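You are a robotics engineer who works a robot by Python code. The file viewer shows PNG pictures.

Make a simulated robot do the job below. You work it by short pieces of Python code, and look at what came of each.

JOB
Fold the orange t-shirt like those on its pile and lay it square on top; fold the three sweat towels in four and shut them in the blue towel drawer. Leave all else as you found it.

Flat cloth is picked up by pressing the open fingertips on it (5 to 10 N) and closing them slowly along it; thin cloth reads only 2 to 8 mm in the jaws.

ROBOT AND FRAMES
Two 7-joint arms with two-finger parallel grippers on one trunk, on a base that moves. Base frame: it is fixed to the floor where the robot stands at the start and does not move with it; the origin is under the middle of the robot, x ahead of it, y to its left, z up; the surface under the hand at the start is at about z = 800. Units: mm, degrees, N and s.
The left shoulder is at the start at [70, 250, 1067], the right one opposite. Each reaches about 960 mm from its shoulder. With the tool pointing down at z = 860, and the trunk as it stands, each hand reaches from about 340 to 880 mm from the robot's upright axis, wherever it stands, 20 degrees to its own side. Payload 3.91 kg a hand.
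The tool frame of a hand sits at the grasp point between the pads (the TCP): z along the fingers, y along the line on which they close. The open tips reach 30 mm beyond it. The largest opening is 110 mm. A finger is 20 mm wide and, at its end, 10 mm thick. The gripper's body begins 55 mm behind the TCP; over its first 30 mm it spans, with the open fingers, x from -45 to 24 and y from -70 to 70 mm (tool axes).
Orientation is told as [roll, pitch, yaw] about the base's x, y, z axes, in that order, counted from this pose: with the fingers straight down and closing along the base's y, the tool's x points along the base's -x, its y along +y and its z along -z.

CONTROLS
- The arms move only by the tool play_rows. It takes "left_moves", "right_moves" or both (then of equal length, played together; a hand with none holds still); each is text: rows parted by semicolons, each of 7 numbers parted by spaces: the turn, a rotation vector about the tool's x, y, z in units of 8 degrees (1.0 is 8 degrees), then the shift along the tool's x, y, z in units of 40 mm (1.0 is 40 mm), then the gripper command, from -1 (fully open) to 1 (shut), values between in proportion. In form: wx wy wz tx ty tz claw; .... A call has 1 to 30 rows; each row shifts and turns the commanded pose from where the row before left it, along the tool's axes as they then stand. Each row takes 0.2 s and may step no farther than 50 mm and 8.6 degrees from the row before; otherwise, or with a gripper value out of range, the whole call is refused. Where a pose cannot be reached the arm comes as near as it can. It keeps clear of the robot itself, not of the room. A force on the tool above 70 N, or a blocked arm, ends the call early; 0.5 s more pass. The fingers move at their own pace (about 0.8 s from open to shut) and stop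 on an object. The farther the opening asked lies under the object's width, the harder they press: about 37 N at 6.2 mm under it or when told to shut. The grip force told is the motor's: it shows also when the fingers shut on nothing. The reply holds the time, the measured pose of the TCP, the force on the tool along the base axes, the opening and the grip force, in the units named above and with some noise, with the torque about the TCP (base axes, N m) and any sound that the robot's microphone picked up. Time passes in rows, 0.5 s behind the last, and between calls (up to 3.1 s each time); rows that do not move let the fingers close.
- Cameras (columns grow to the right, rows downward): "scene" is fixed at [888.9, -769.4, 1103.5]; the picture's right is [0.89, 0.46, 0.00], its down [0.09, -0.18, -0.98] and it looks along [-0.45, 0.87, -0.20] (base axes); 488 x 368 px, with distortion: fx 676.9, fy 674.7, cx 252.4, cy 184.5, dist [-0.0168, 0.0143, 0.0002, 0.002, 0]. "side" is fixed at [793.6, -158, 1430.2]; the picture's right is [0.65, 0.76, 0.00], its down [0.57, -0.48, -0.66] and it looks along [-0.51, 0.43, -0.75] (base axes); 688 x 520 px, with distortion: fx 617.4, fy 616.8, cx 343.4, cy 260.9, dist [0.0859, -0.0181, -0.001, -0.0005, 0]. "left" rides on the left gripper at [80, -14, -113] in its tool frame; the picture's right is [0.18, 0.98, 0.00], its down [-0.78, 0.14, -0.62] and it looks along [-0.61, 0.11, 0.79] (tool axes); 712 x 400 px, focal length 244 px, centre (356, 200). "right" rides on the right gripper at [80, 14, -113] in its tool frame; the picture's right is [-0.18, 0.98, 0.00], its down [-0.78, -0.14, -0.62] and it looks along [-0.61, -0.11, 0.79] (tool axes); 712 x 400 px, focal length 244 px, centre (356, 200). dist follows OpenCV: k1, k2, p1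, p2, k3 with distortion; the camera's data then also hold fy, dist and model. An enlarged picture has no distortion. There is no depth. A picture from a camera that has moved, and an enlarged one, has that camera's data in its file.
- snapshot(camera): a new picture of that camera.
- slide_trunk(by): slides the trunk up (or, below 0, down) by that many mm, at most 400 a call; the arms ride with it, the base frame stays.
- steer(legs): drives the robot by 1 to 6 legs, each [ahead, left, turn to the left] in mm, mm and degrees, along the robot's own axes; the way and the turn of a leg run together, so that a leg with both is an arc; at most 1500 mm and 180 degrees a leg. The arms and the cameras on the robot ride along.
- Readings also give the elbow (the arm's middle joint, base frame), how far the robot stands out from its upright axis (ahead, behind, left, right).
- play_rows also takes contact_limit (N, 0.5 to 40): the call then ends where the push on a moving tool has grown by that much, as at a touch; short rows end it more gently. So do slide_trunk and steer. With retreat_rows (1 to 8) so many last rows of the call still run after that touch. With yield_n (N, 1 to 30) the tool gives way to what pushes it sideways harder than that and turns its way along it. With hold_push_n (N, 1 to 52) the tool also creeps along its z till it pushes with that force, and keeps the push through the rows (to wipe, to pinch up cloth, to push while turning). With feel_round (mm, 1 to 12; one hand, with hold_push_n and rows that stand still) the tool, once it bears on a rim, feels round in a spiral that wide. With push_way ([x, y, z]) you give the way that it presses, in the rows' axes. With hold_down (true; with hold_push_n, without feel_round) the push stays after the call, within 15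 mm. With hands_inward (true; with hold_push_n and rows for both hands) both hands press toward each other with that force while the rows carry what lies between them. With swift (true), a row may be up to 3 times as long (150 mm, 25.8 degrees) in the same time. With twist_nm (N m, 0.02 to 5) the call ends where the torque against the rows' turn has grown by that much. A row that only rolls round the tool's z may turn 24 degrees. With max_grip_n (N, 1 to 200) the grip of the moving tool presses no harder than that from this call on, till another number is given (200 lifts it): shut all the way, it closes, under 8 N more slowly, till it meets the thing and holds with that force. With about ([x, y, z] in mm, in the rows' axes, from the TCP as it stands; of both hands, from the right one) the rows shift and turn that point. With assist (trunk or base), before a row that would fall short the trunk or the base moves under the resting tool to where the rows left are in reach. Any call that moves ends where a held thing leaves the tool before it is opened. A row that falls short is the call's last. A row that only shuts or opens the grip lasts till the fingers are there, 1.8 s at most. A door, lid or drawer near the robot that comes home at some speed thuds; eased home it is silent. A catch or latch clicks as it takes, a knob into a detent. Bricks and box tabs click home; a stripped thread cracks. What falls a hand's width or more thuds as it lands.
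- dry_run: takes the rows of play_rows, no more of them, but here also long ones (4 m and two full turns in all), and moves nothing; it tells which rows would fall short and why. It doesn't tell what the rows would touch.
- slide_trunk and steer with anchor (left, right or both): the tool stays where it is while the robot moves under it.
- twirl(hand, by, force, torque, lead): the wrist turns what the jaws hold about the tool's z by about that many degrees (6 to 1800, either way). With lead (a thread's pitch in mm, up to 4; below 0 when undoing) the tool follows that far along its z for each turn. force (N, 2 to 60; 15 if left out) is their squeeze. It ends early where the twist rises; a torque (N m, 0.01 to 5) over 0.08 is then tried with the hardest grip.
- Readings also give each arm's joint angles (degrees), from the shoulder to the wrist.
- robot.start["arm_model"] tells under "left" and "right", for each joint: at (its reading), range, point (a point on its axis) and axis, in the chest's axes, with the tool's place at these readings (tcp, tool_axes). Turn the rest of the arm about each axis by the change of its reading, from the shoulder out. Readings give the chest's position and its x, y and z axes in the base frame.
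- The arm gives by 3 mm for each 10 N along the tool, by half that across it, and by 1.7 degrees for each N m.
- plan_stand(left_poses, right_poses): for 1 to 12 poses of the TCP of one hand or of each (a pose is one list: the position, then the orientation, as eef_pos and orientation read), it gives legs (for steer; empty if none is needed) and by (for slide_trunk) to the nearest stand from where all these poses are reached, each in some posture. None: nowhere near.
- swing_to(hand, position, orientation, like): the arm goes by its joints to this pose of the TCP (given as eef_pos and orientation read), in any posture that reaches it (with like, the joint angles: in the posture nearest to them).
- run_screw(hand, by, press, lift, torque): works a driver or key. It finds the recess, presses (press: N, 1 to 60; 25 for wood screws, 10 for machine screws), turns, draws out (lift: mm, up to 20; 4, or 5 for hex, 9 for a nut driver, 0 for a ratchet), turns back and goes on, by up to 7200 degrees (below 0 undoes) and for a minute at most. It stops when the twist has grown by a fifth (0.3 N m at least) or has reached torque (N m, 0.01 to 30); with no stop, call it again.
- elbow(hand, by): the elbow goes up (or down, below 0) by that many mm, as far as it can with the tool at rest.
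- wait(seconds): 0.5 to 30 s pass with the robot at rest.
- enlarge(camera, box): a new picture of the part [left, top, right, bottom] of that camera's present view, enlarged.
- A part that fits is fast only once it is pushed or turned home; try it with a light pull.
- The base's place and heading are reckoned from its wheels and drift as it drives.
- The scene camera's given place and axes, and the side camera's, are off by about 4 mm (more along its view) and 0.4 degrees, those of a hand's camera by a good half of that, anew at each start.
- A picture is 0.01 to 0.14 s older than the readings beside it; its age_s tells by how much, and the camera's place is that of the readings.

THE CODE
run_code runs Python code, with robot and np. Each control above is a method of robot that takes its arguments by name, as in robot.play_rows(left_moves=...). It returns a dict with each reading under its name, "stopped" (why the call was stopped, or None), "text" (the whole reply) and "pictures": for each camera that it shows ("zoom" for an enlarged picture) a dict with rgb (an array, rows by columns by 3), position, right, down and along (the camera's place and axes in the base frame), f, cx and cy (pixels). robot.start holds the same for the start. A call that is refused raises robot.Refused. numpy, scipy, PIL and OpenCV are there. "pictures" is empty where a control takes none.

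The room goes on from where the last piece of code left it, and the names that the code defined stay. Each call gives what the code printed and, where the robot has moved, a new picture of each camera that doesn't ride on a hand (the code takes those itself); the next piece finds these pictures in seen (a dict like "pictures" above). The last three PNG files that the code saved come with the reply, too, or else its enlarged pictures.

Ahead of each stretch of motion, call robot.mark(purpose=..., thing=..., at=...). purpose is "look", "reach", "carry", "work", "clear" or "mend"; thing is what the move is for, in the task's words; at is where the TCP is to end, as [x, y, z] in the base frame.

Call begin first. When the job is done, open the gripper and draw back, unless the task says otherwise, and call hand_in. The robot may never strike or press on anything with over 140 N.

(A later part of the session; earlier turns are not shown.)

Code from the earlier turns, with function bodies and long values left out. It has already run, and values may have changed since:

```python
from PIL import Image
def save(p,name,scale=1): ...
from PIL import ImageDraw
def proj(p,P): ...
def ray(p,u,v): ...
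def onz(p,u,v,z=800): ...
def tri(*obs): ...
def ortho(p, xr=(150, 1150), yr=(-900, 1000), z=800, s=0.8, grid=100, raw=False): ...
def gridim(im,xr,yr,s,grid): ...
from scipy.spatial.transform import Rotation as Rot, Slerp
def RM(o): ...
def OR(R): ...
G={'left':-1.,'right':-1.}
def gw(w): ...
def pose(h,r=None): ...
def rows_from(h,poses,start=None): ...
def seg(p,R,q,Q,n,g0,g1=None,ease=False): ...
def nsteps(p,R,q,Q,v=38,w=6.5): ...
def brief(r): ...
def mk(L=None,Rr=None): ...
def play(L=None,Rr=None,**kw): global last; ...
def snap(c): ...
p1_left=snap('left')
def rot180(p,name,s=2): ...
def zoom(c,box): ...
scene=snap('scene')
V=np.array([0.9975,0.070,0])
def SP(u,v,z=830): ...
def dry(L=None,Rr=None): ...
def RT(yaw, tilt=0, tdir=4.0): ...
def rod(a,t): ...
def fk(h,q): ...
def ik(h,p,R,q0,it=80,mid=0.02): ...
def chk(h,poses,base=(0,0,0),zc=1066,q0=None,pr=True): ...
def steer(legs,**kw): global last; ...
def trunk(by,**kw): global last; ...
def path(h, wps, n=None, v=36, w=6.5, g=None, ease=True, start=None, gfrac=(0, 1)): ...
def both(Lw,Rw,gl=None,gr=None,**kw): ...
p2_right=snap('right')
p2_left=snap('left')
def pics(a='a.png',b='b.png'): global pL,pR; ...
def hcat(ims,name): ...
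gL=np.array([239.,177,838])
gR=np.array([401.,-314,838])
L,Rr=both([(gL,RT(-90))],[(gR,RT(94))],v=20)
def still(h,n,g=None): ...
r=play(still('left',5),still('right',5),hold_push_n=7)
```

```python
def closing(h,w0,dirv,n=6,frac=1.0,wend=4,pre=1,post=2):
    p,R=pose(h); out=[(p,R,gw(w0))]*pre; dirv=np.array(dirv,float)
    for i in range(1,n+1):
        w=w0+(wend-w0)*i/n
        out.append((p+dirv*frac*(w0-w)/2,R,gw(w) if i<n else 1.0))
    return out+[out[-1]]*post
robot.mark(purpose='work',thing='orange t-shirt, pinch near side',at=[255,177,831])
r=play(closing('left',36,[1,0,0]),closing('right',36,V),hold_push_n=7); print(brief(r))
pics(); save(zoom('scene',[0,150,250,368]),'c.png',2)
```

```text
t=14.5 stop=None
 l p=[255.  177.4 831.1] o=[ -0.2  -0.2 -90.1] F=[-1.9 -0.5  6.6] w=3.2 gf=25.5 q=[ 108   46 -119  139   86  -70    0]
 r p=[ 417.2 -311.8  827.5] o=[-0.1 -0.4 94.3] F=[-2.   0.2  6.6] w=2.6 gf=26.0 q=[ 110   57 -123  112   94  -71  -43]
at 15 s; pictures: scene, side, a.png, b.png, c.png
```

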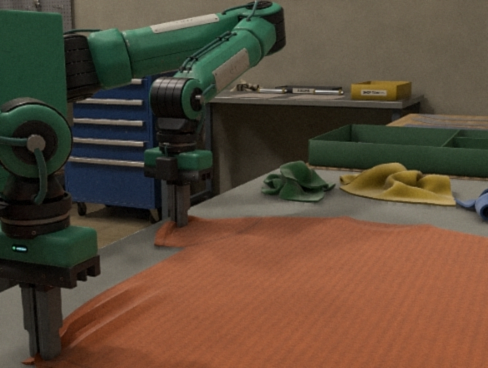

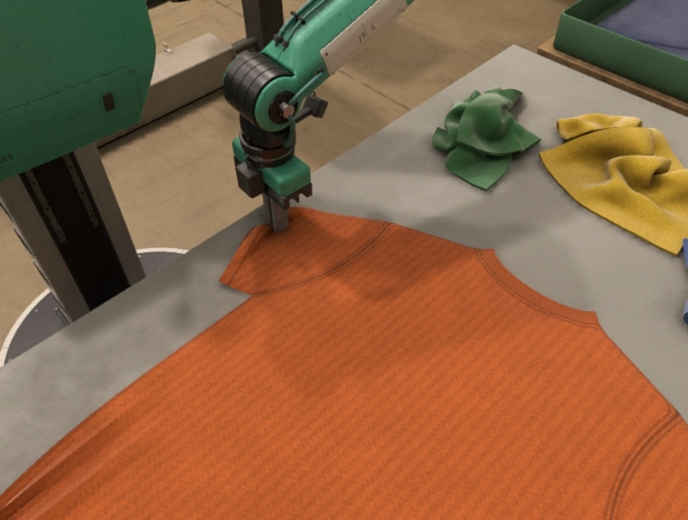

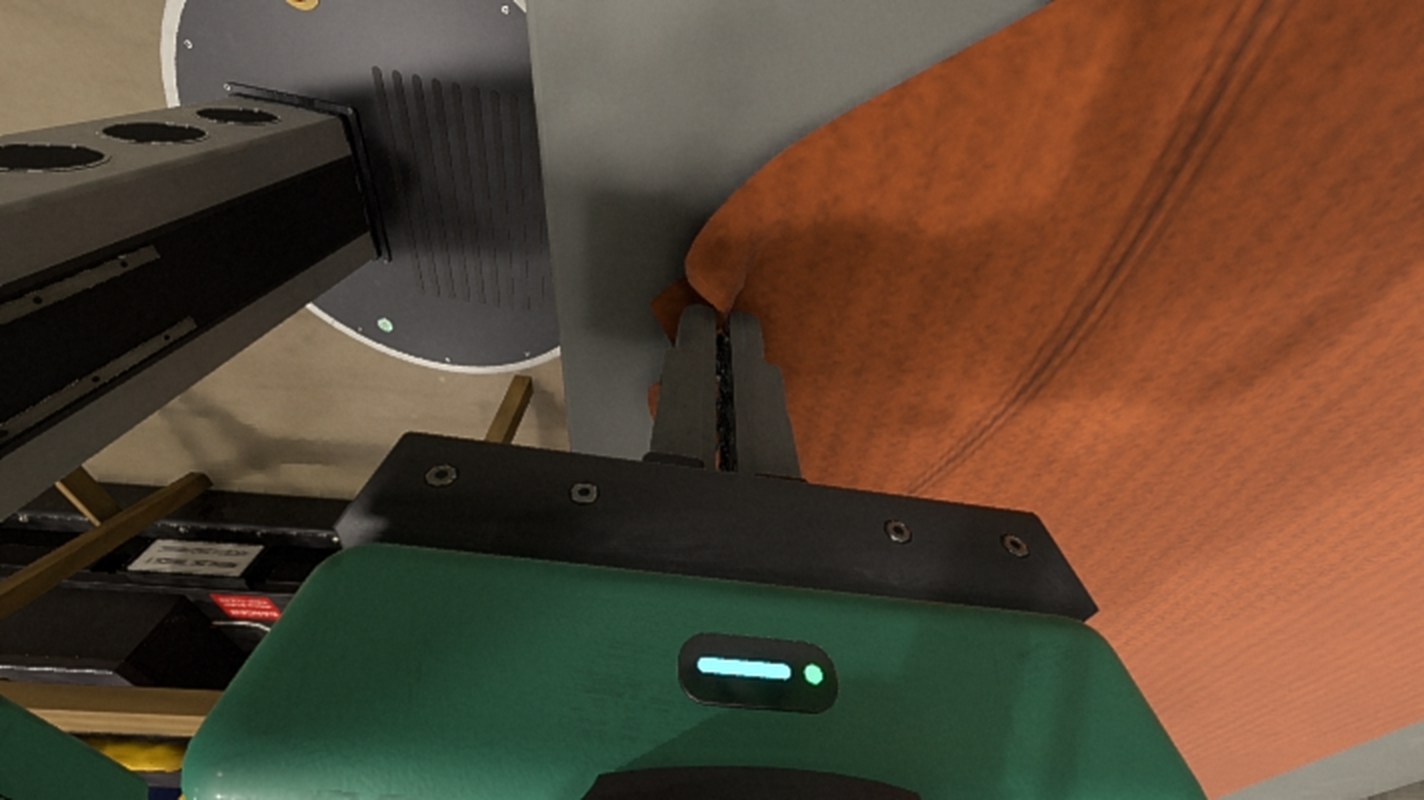

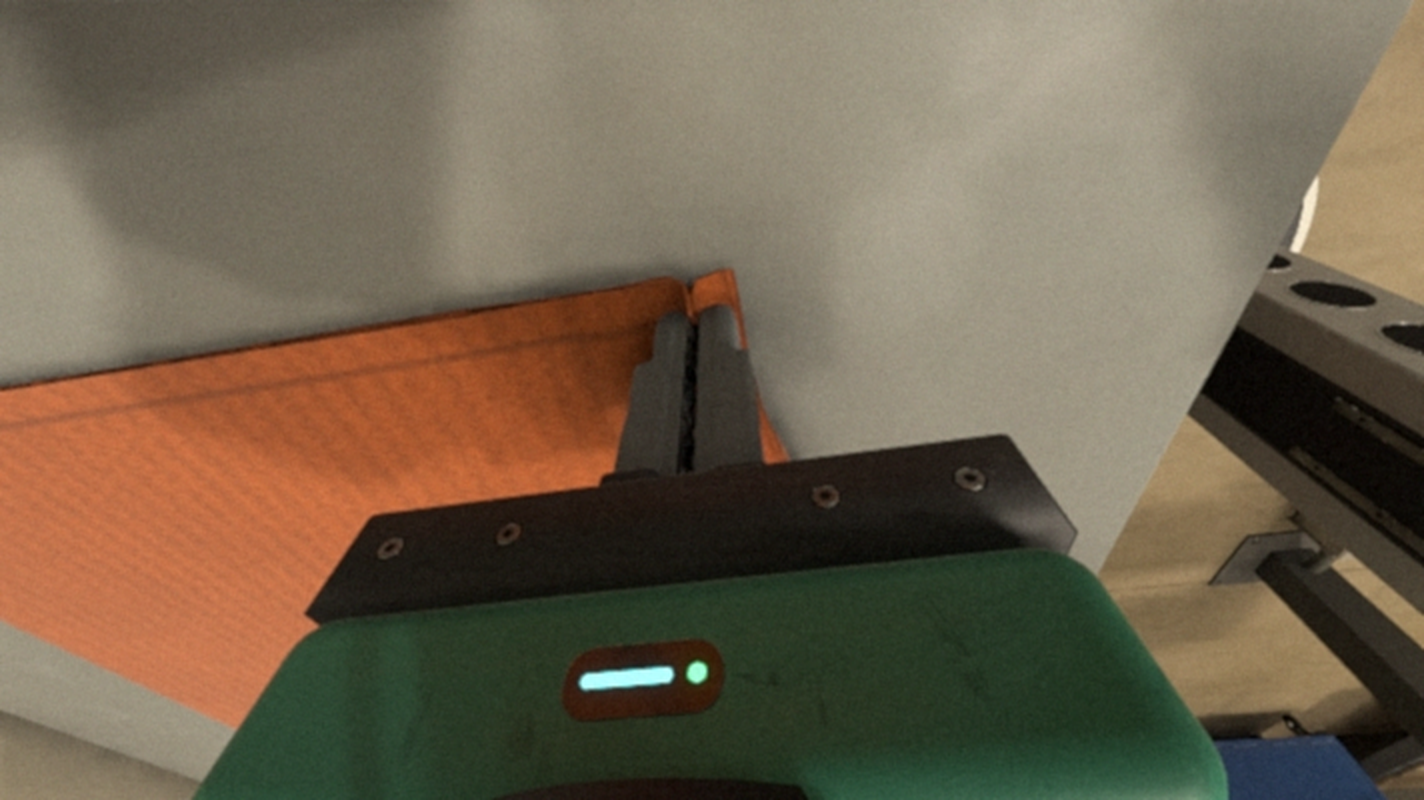

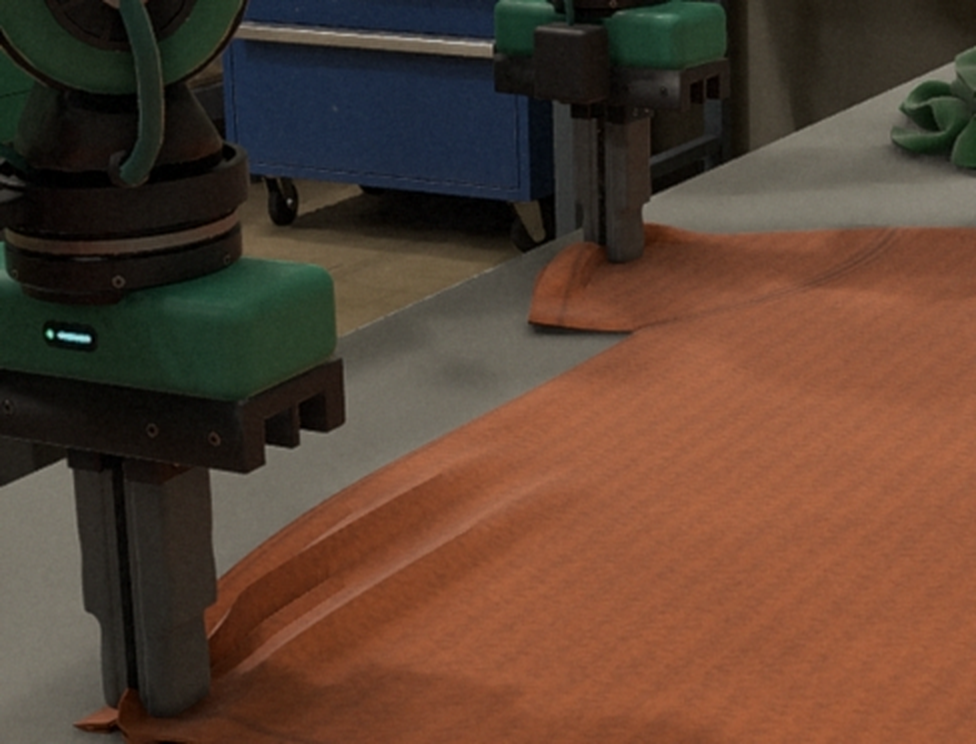

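```python
def arc(h,q,n,hfac=0.8,Q=None,start=None,g=None,hgt=None):
    p,R=start or pose(h); q=np.array(q,float); Q=R if Q is None else Q; g=G[h] if g is None else g
    r=np.linalg.norm((q-p)[:2])/2; H=hfac*r if hgt is None else hgt; sl=Slerp([0,1],Rot.from_matrix([R,Q])); out=[]
    for i in range(1,n+1):
        s=i/n; s=0.6*s+0.4*(3*s*s-2*s**3); a=np.pi*s; f=(1-np.cos(a))/2
        f=0.75*f+0.25*s
        pos=p+(q-p)*f+np.array([0,0,H*np.sin(a)])
        out.append((pos,sl(s).as_matrix(),g))
    return out
pl,_=pose('left');pr,_=pose('right')
qL=pl+V*(2*184-4)+[0,0,10]; qR=pr+V*(2*57-2)+[0,0,10]
L=arc('left',qL,20,Q=RT(-86));Rr=arc('right',qR,20)
print(qL,qR,dry(L,Rr))
robot.mark(purpose='work',thing='orange t-shirt, fold near side in',at=list(qL))
r=play(L,Rr); print(brief(r))
pics()
```

```text
[618.09 202.88 841.1 ] [ 528.92 -303.96  837.5 ] every row is in reach
t=19.0 stop=None
 l p=[618.8 202.7 840. ] o=[  0.1   0.2 -85.7] F=[-0.1 -0.5  1.3] w=3.2 gf=25.9 q=[  99   26 -112   68  104  -76  -47]
 r p=[ 529.2 -305.3  835.1] o=[-0.1 -0.2 94.3] F=[0.3 0.2 1.3] w=2.6 gf=25.7 q=[ 106   46 -119   91  101  -72  -54]
at 19 s; pictures: scene, side, a.png, b.png
```

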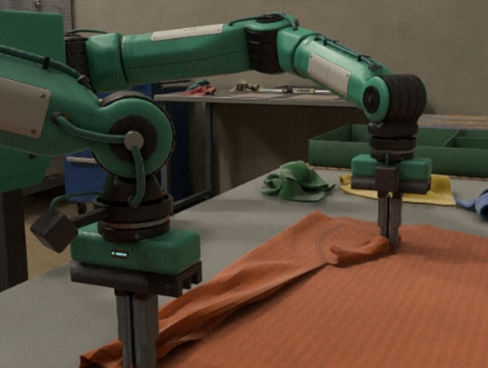

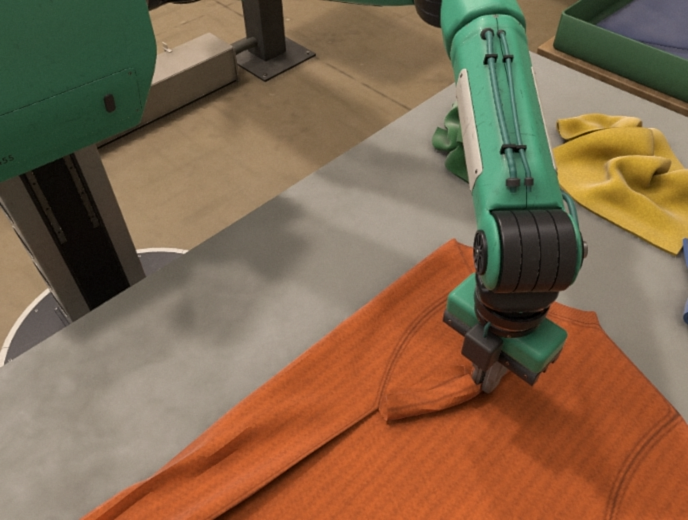

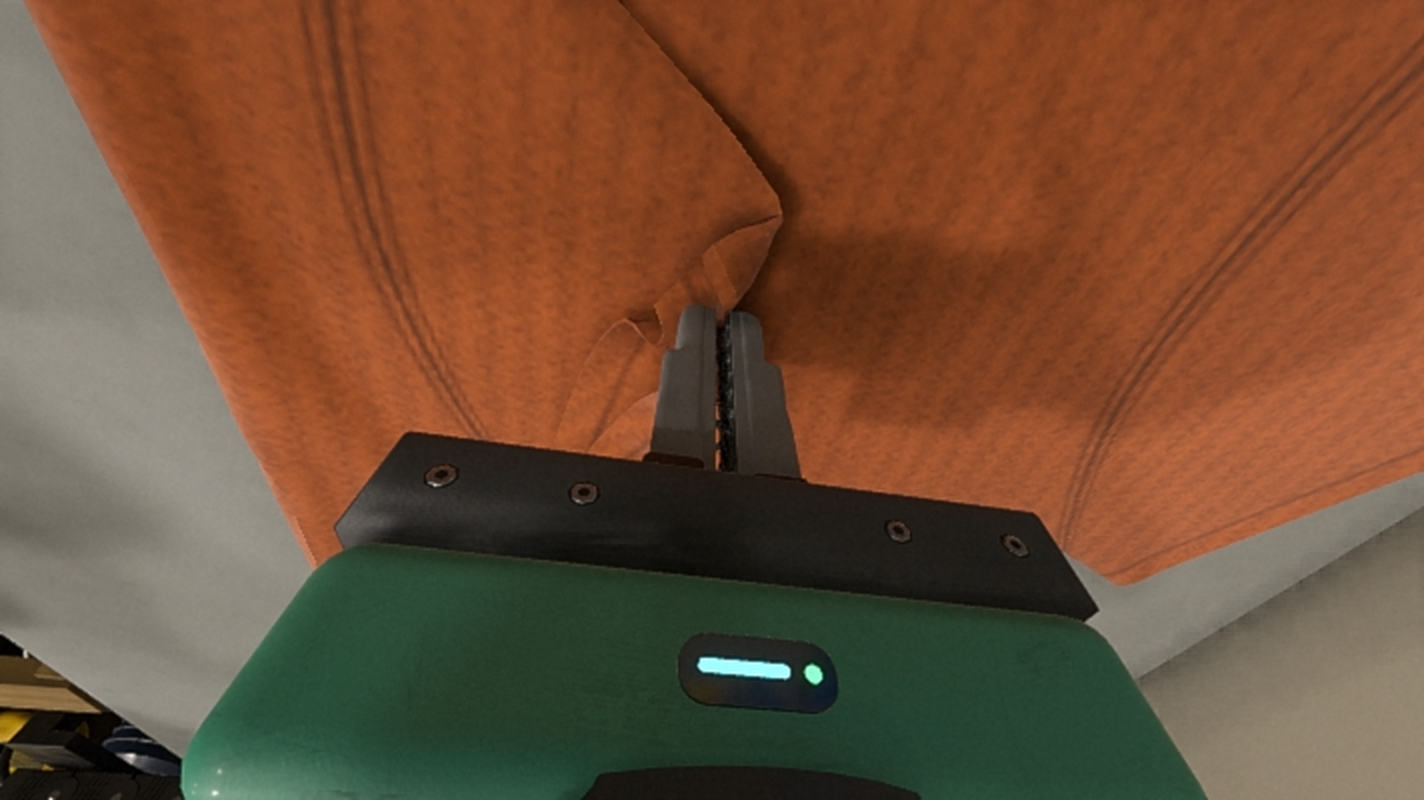

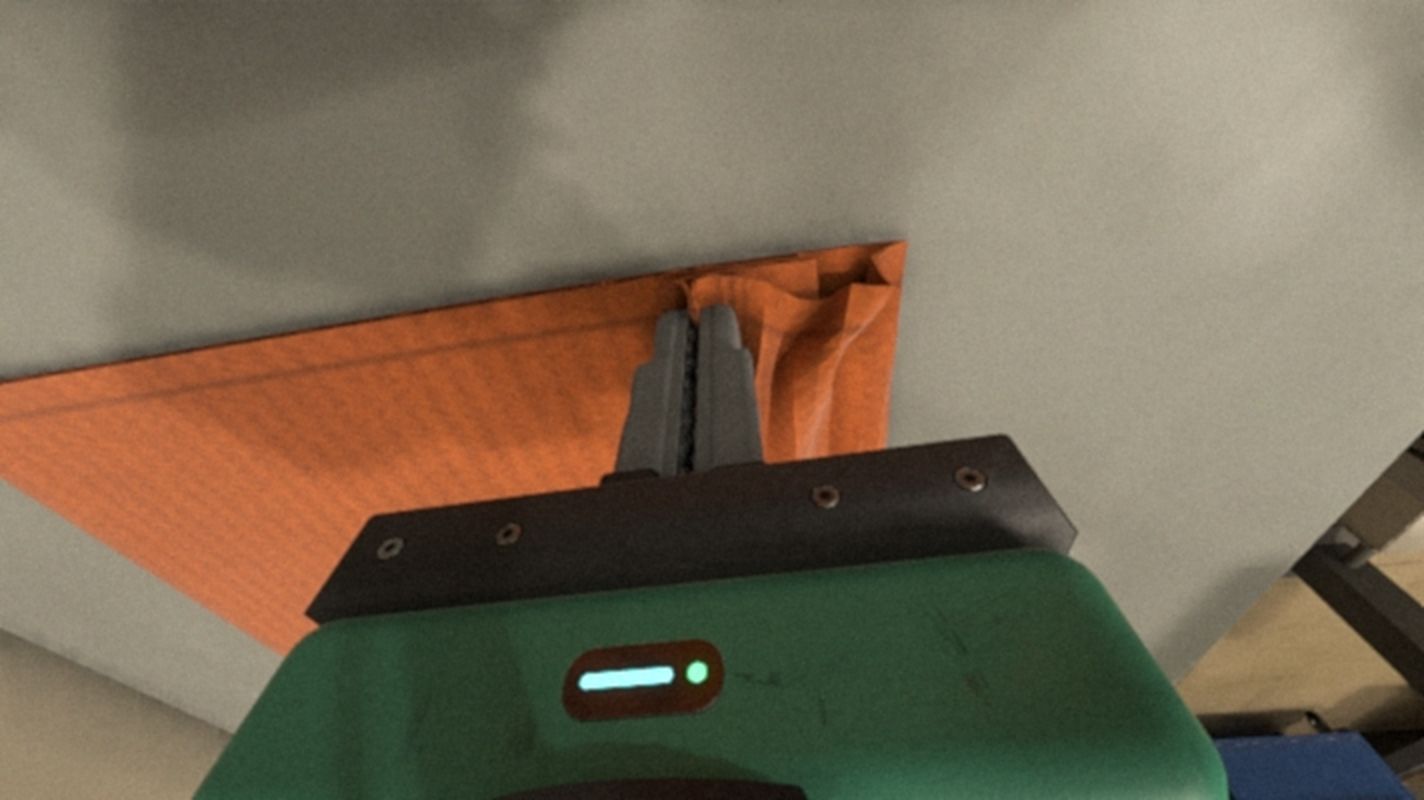

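```python
def ov(I,xr,yr,s,polys,col=(0,255,0,255)):
    D=ImageDraw.Draw(I,'RGBA')
    for pl_ in polys:
        D.line([((yr[1]-p[1])*s,(xr[1]-p[0])*s) for p in pl_],fill=col,width=1)
    return I
def shirtlines(w=135): return [[SP(0,-w),SP(690,-w),SP(690,w),SP(0,w),SP(0,-w)],[SP(0,0),SP(690,0)]]
def oview(p,xr,yr,s,z=803,grid=50,polys=None):
    I=ortho(p,xr=xr,yr=yr,s=s,z=z,grid=grid)
    return ov(I,xr,yr,s,polys) if polys else I
side=snap('side')
oview(side,(350,850),(-300,450),1.8,polys=shirtlines()).save('a.png')
hcat([oview(pL,(420,700),(100,360),2.6,grid=20,polys=shirtlines()),oview(pR,(420,700),(-380,-160),2.6,grid=20,polys=shirtlines())],'b.png')
save(zoom('right',[300,90,480,240]),'c.png',2)
```

```text
at 19 s; pictures: a.png, b.png, c.png
```

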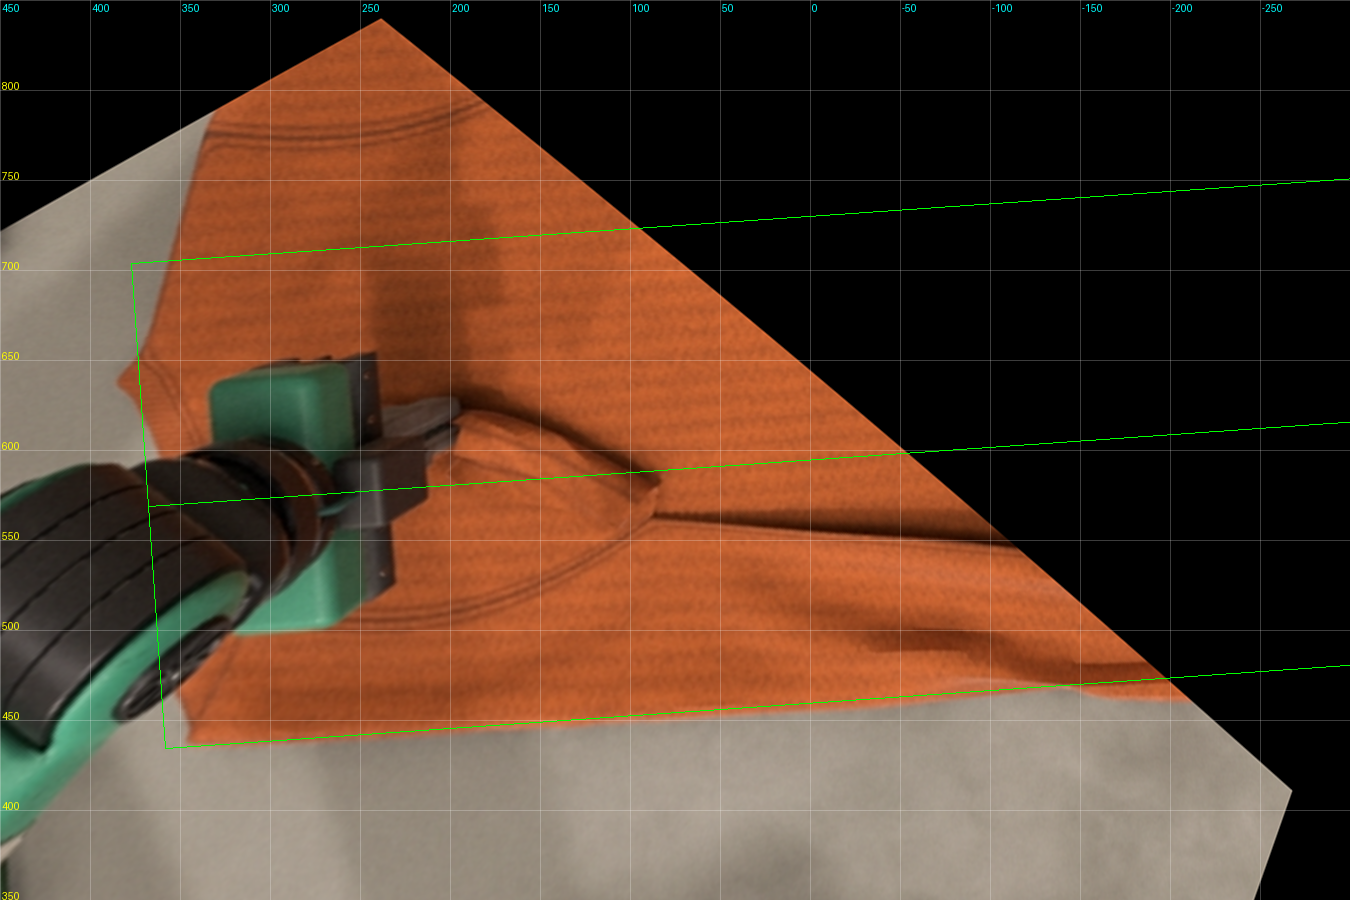

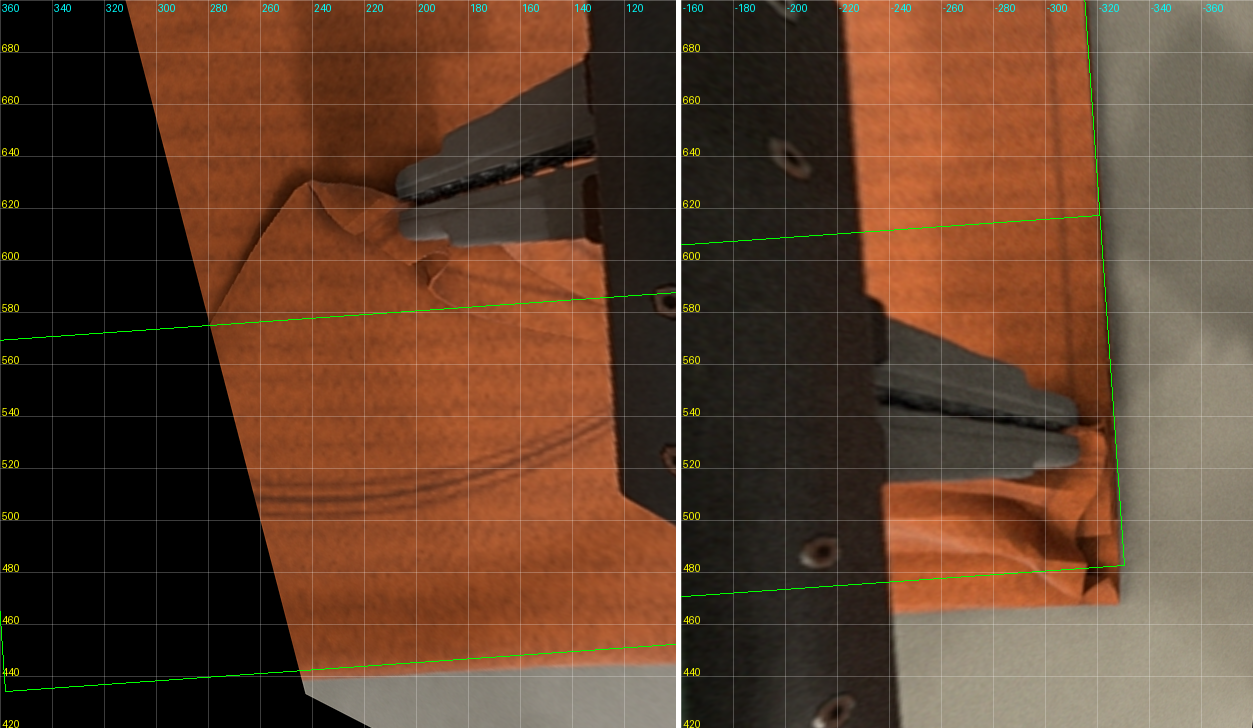

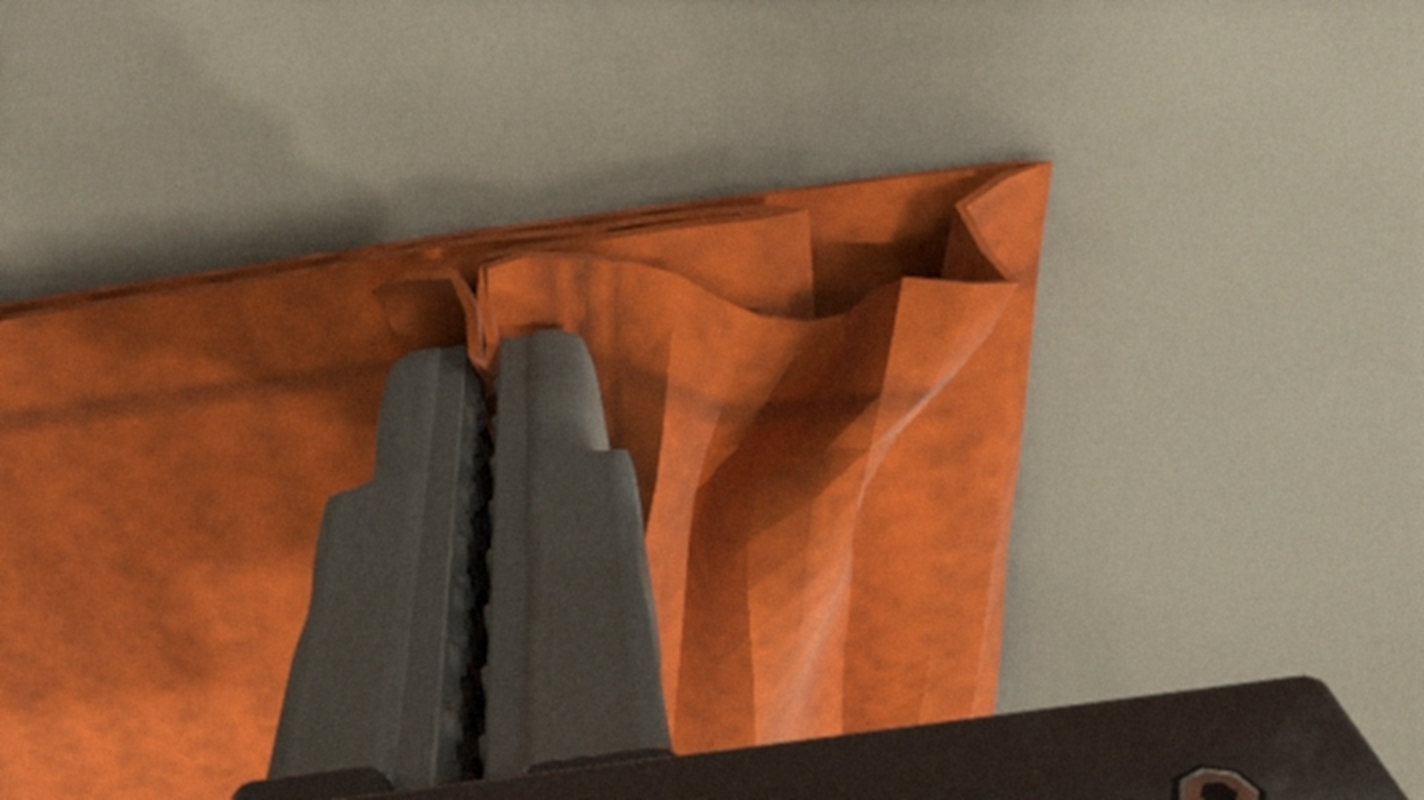

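```python
pr,Rq=pose('right')
Rr=path('right',[(pr+V*25+[0,0,8],Rq),(pr+V*46+[0,0,5],Rq)],v=12)
robot.mark(purpose='work',thing='orange t-shirt, fold near side in',at=list(Rr[-1][0]))
r=play(None,Rr); print(brief(r))
pics(None,None);side=snap('side')
oview(side,(350,850),(-300,450),1.8,polys=shirtlines()).save('a.png')
oview(pR,(420,700),(-380,-160),2.6,grid=20,polys=shirtlines()).save('b.png')
save(zoom('right',[300,90,520,240]),'c.png',2)
```

```text
t=20.4 stop=None
 l p=[619.  202.7 840.1] o=[  0.1   0.2 -85.7] F=[-0.1 -0.4  1.2] w=3.2 gf=26.1 q=[  99   26 -112   68  104  -76  -47]
 r p=[ 575.4 -301.5  839.5] o=[ 0.  -0.2 94.3] F=[-0.2  0.2  0.3] w=2.6 gf=26.0 q=[ 104   40 -118   80  104  -73  -59]
at 21 s; pictures: scene, side, a.png, b.png, c.png
```

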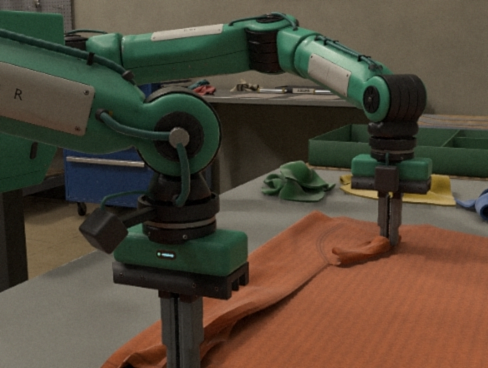

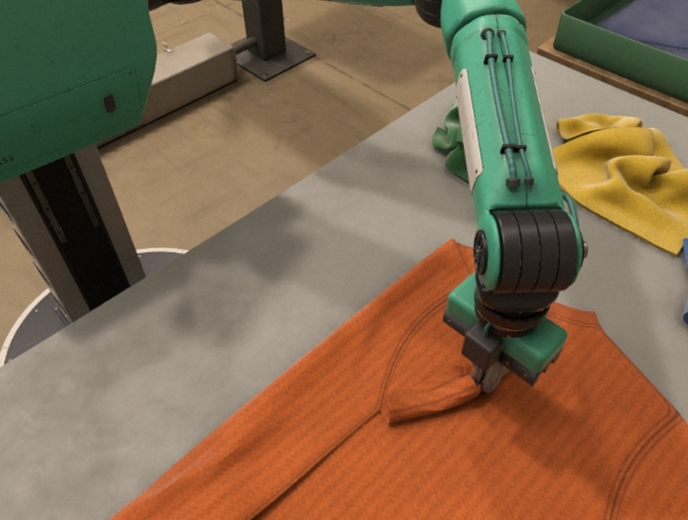

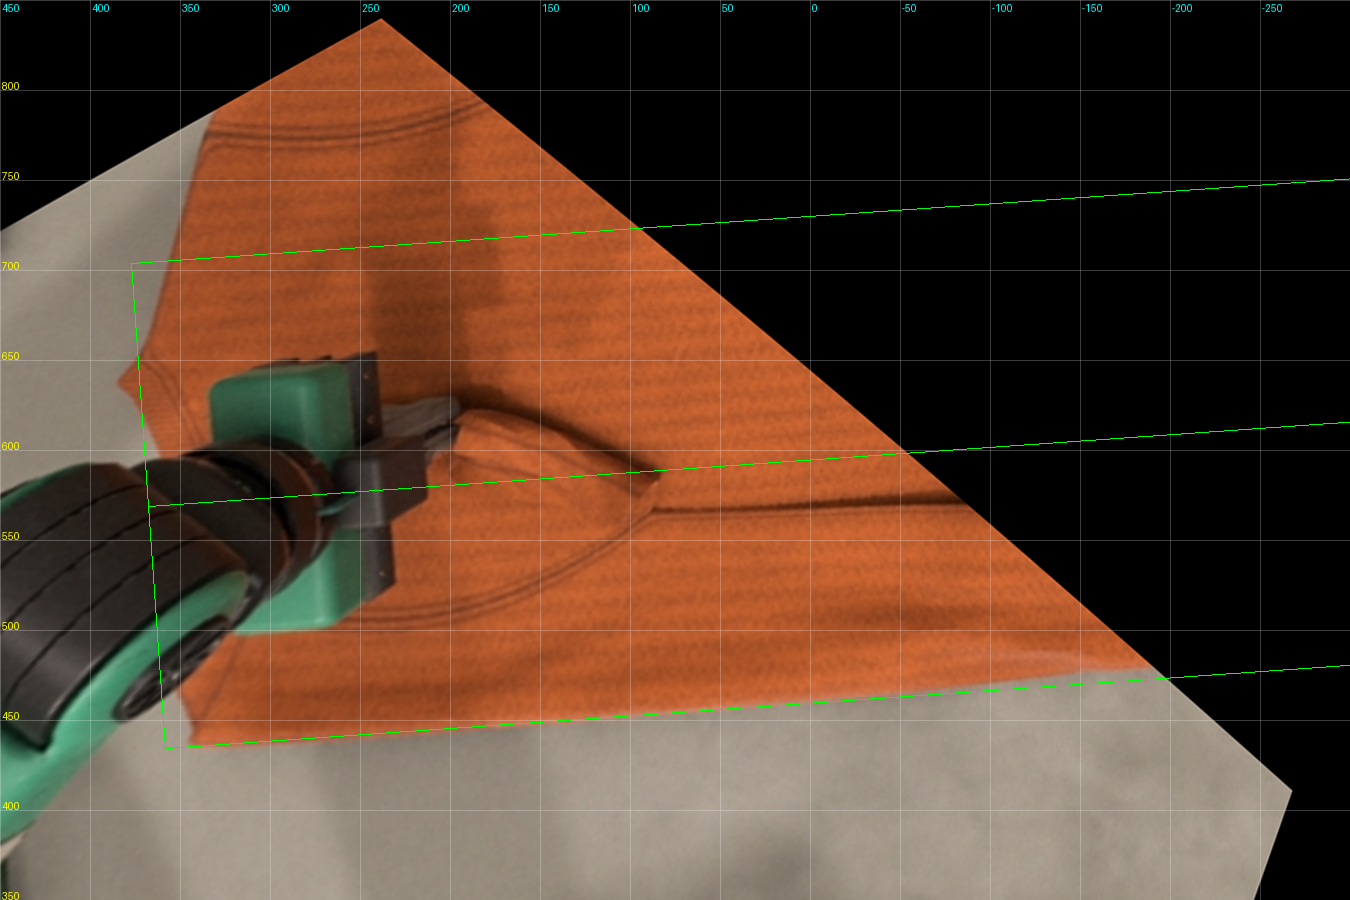

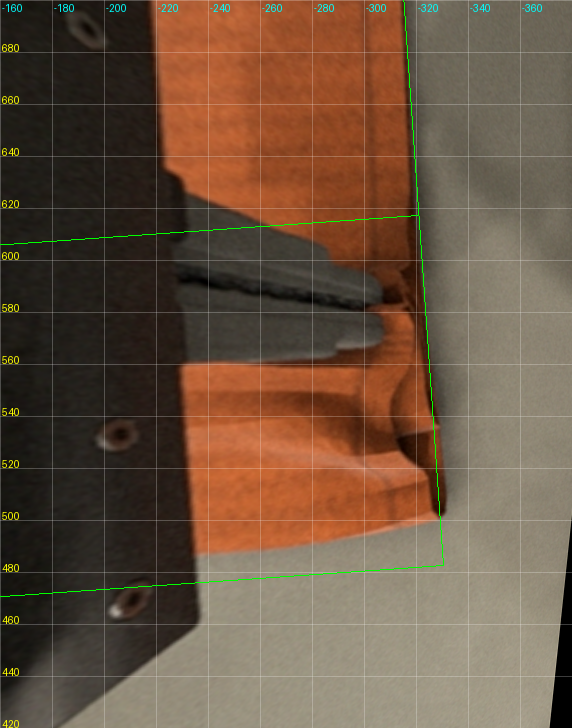

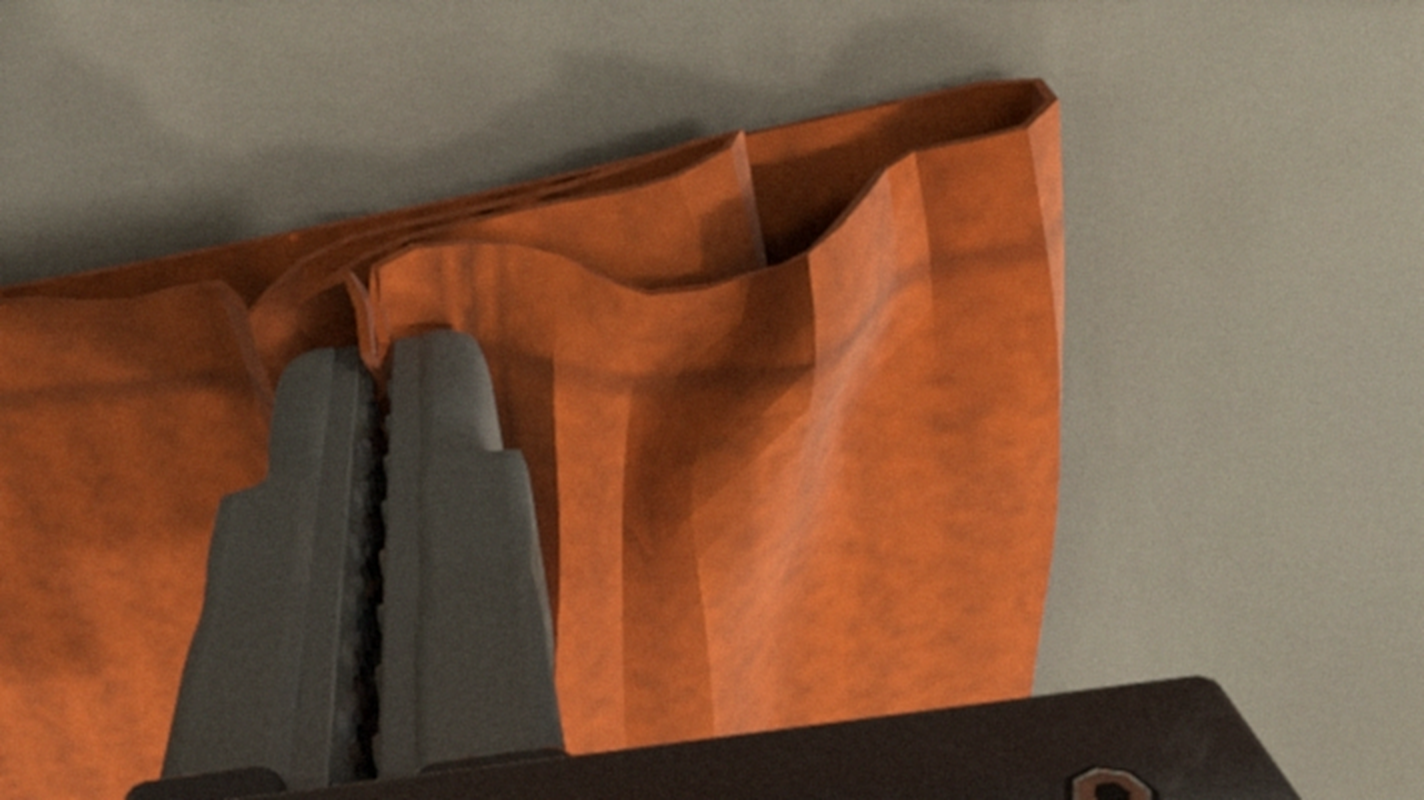

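```python
print('wall',onz(p2_right,130/2,480/2,0),onz(p2_right,410/2,425/2,0),onz(p2_right,130/2,503/2,80), onz(p1_left,500/2,441/2,800),onz(p1_left,1000/2,475/2,800))
pl,Rl=pose('left');pr,Rq=pose('right')
g=gw(36)
L=[(pl+V*d+[0,0,z],Rl,gg) for d,z,gg in [(0,0,gw(18)),(6,0,g),(18,-1,g),(34,-2,g),(50,-2,g),(64,0,g),(74,14,g),(80,40,g),(82,70,g),(82,95,g)]]
Rr=[(pr+V*d+[0,0,z],Rq,gg) for d,z,gg in [(-4,0,gw(18)),(-8,0,gw(26)),(-9,4,gw(26)),(-8,14,gw(26)),(-4,30,gw(30)),(4,48,g),(16,64,g),(30,78,g),(44,88,g),(55,95,g)]]
print(dry(L,Rr))
robot.mark(purpose='clear',thing='orange t-shirt',at=list(L[-1][0]))
r=play(L,Rr); print(brief(r))
pics();side=snap('side')
oview(side,(350,850),(-300,450),1.8,polys=shirtlines()).save('c.png')
```

```text
wall [ 1169.79022759 -2863.49522246     0.        ] [ 1109.05238768 -1638.21468608     0.        ] [ 1218.32639059 -2826.64930565    80.        ] [998.58911994  70.29829906 800.        ] [938.85110167 813.69055671 800.        ]
every row is in reach
t=23.8 stop=None
 l p=[699.2 208.2 936. ] o=[  0.1   0.4 -85.7] F=[-0.2  0.   0.3] w=36.2 gf=0.0 q=[ 100   14 -107   38  107  -89  -63]
 r p=[ 629.7 -298.1  934.3] o=[ 0.  -0.2 94.3] F=[ 0.  -0.4  0. ] w=36.5 gf=0.0 q=[ 107   34 -113   65  109  -84  -66]
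at 24 s; pictures: scene, side, a.png, b.png, c.png
```

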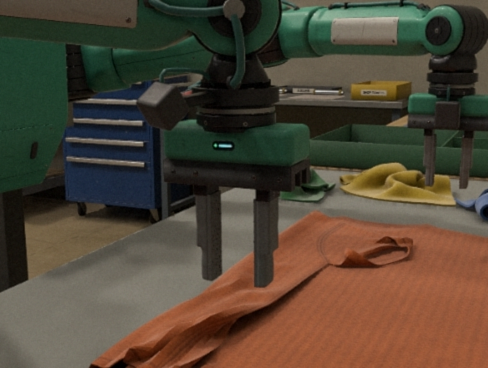

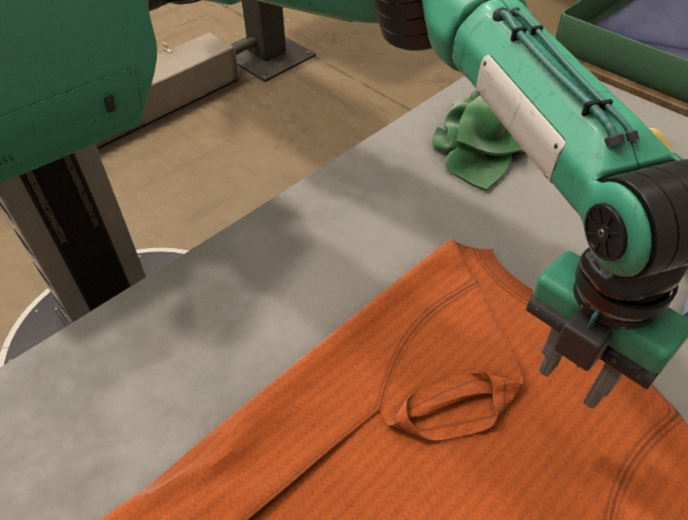

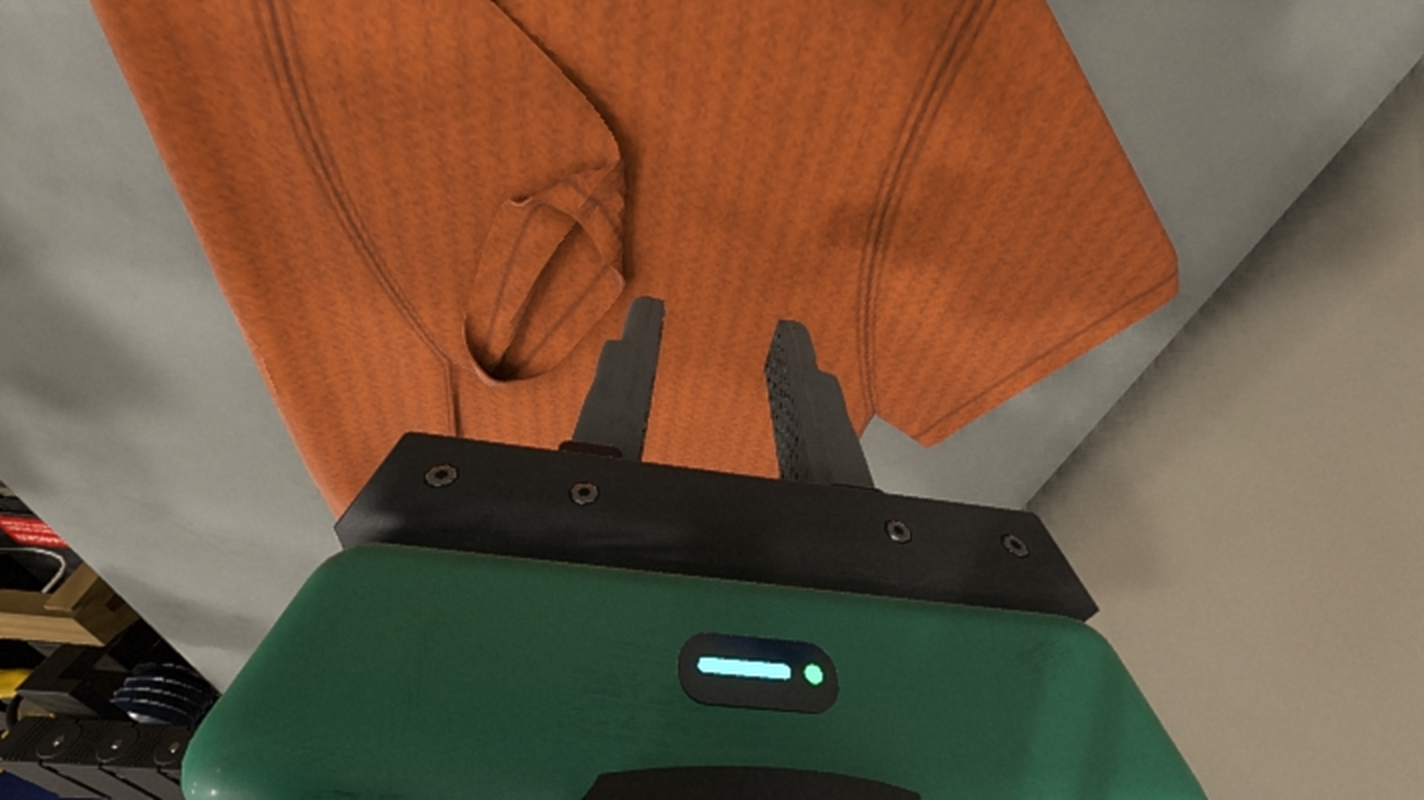

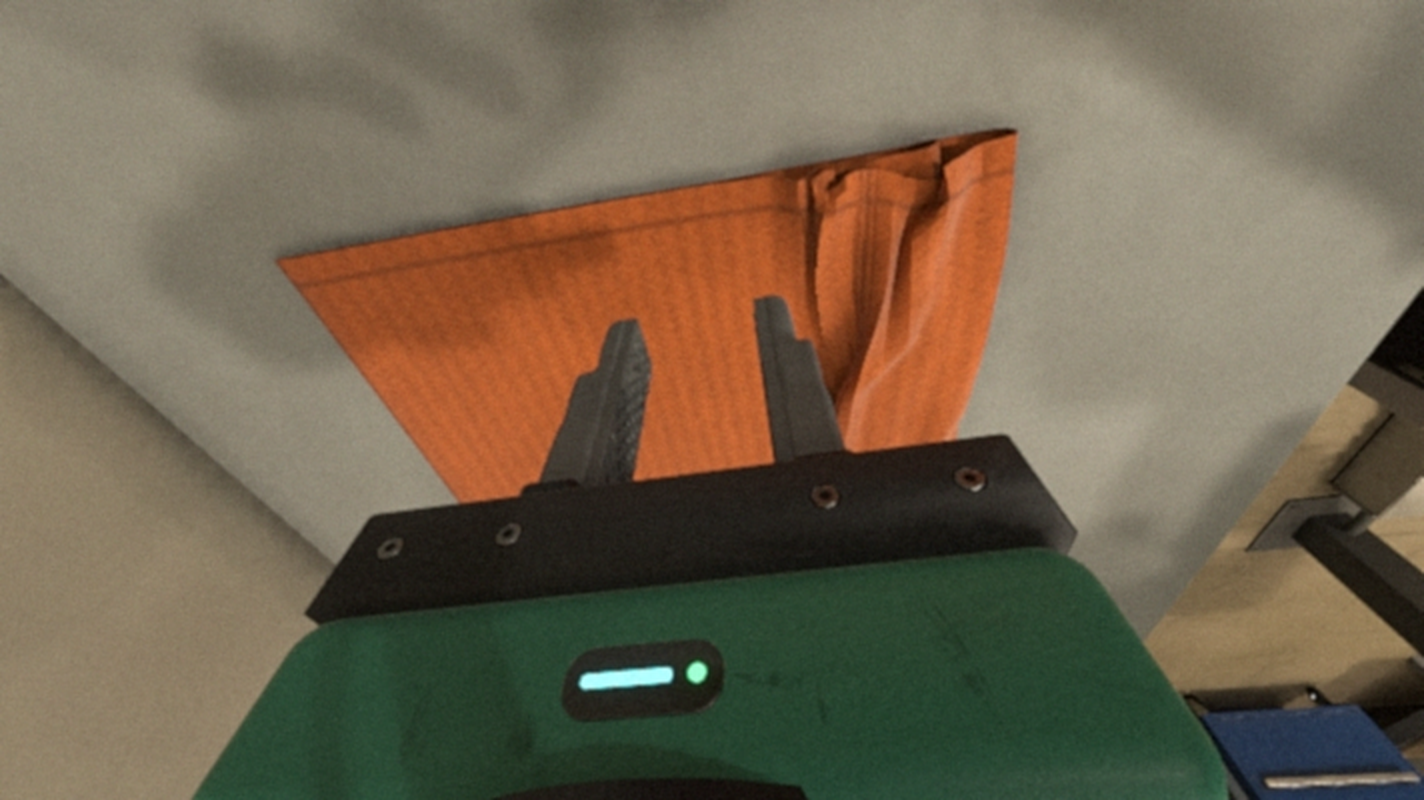

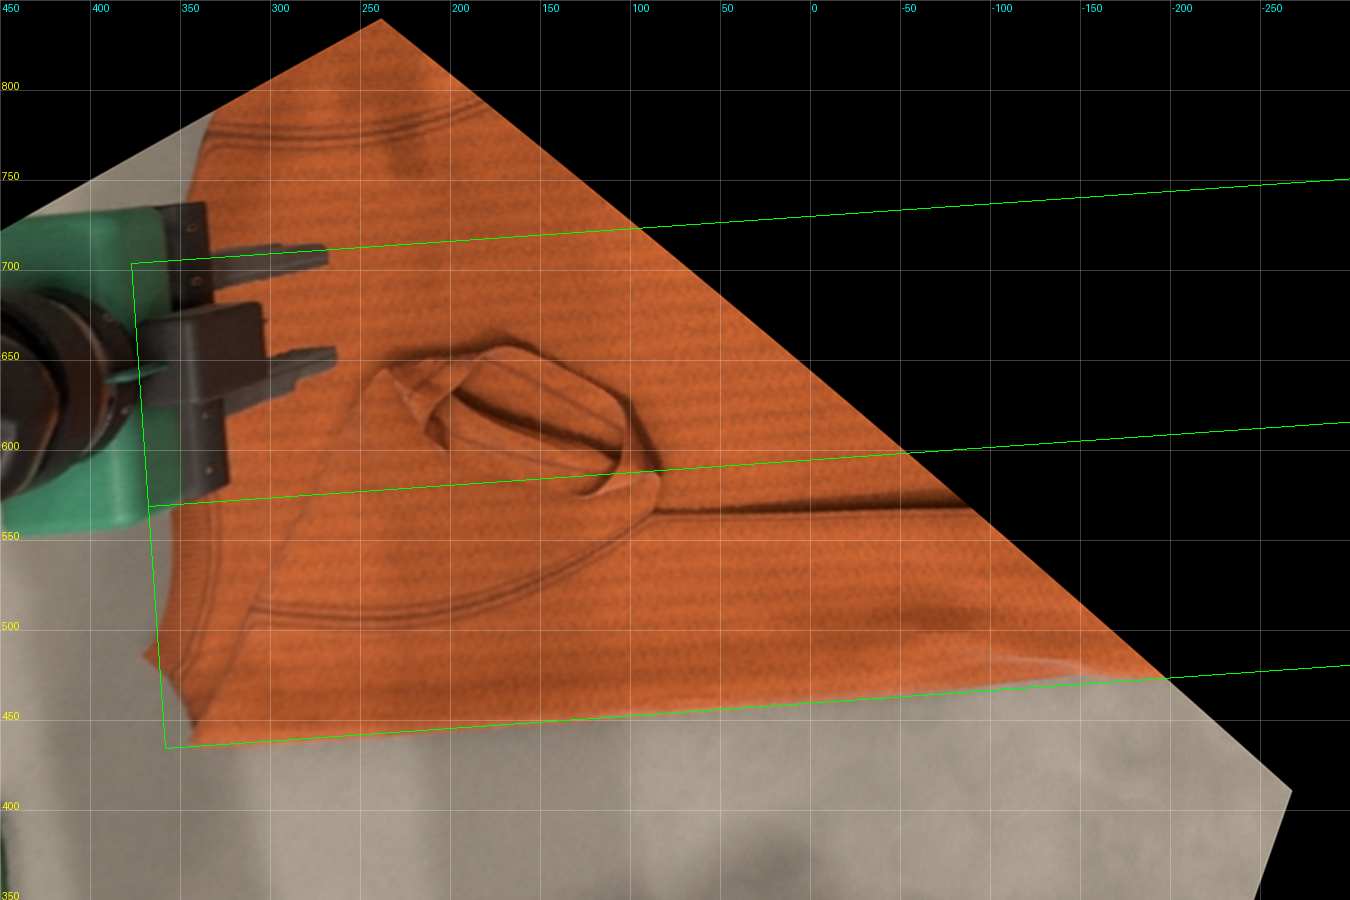

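```python
oview(pL,(700,1040),(40,360),2.5,z=801,grid=20,polys=shirtlines()).save('a.png')
oview(pR,(440,1060),(-400,-100),1.6,z=801,grid=50,polys=shirtlines()).save('b.png')
print(onz(pL,1424/2,57/2,800),onz(pL,1030/2,505/2,800),onz(pR,2/2,275/2,800),onz(pR,330/2,562/2,800))
print('blue',onz(pR,1215/2,712/2,100),onz(pR,1360/2,706/2,100), onz(scene,70,199,100),onz(scene,155,209,100))
chk('left',[(np.array([897,232,831.]),RT(-86)),(np.array([720,220,980.]),RT(-86)),(np.array([550,200,845.]),RT(-86))],(90,-80,0))
chk('right',[(np.array([845,-280,831.]),RT(94)),(np.array([640,-295,845.]),RT(94))],(90,-80,0))
```

```text
[972.90302516 351.02495895 800.        ] [993.97765265  60.94469791 800.        ] [1011.41632856 -311.43737841  800.        ] [991.85357393 -42.57436046 800.        ]
blue [-1580.96375307  2584.83765223   100.        ] [-2244.00180851  2578.93219921   100.        ] [-2269.66455251  2627.00190187   100.        ] [-1586.66119452  2654.45813357   100.        ]
   l [897. 232. 831.] q [  92   22 -108   37  105  -81  -72] err 0 0 margin 34 j6 elbow [ 537.  300. 1074.]
   l [720. 220. 980.] q [ 113   47 -108   90  106  -89  -45] err 0 0 margin 26 j6 elbow [ 427.  446. 1173.]
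   l [550. 200. 845.] q [ 107   61 -116  125   91  -76  -24] err 0 0 margin 19 j4 elbow [ 363.  508. 1122.]
   r [ 845. -280.  831.] q [  97   22 -114   59  107  -76  -60] err 0 0 margin 33 j3 elbow [ 535. -463. 1107.]
   r [ 640. -295.  845.] q [ 109   42 -120  108   99  -70  -33] err 0 0 margin 27 j3 elbow [ 451. -589. 1158.]
at 24 s; pictures: a.png, b.png
```

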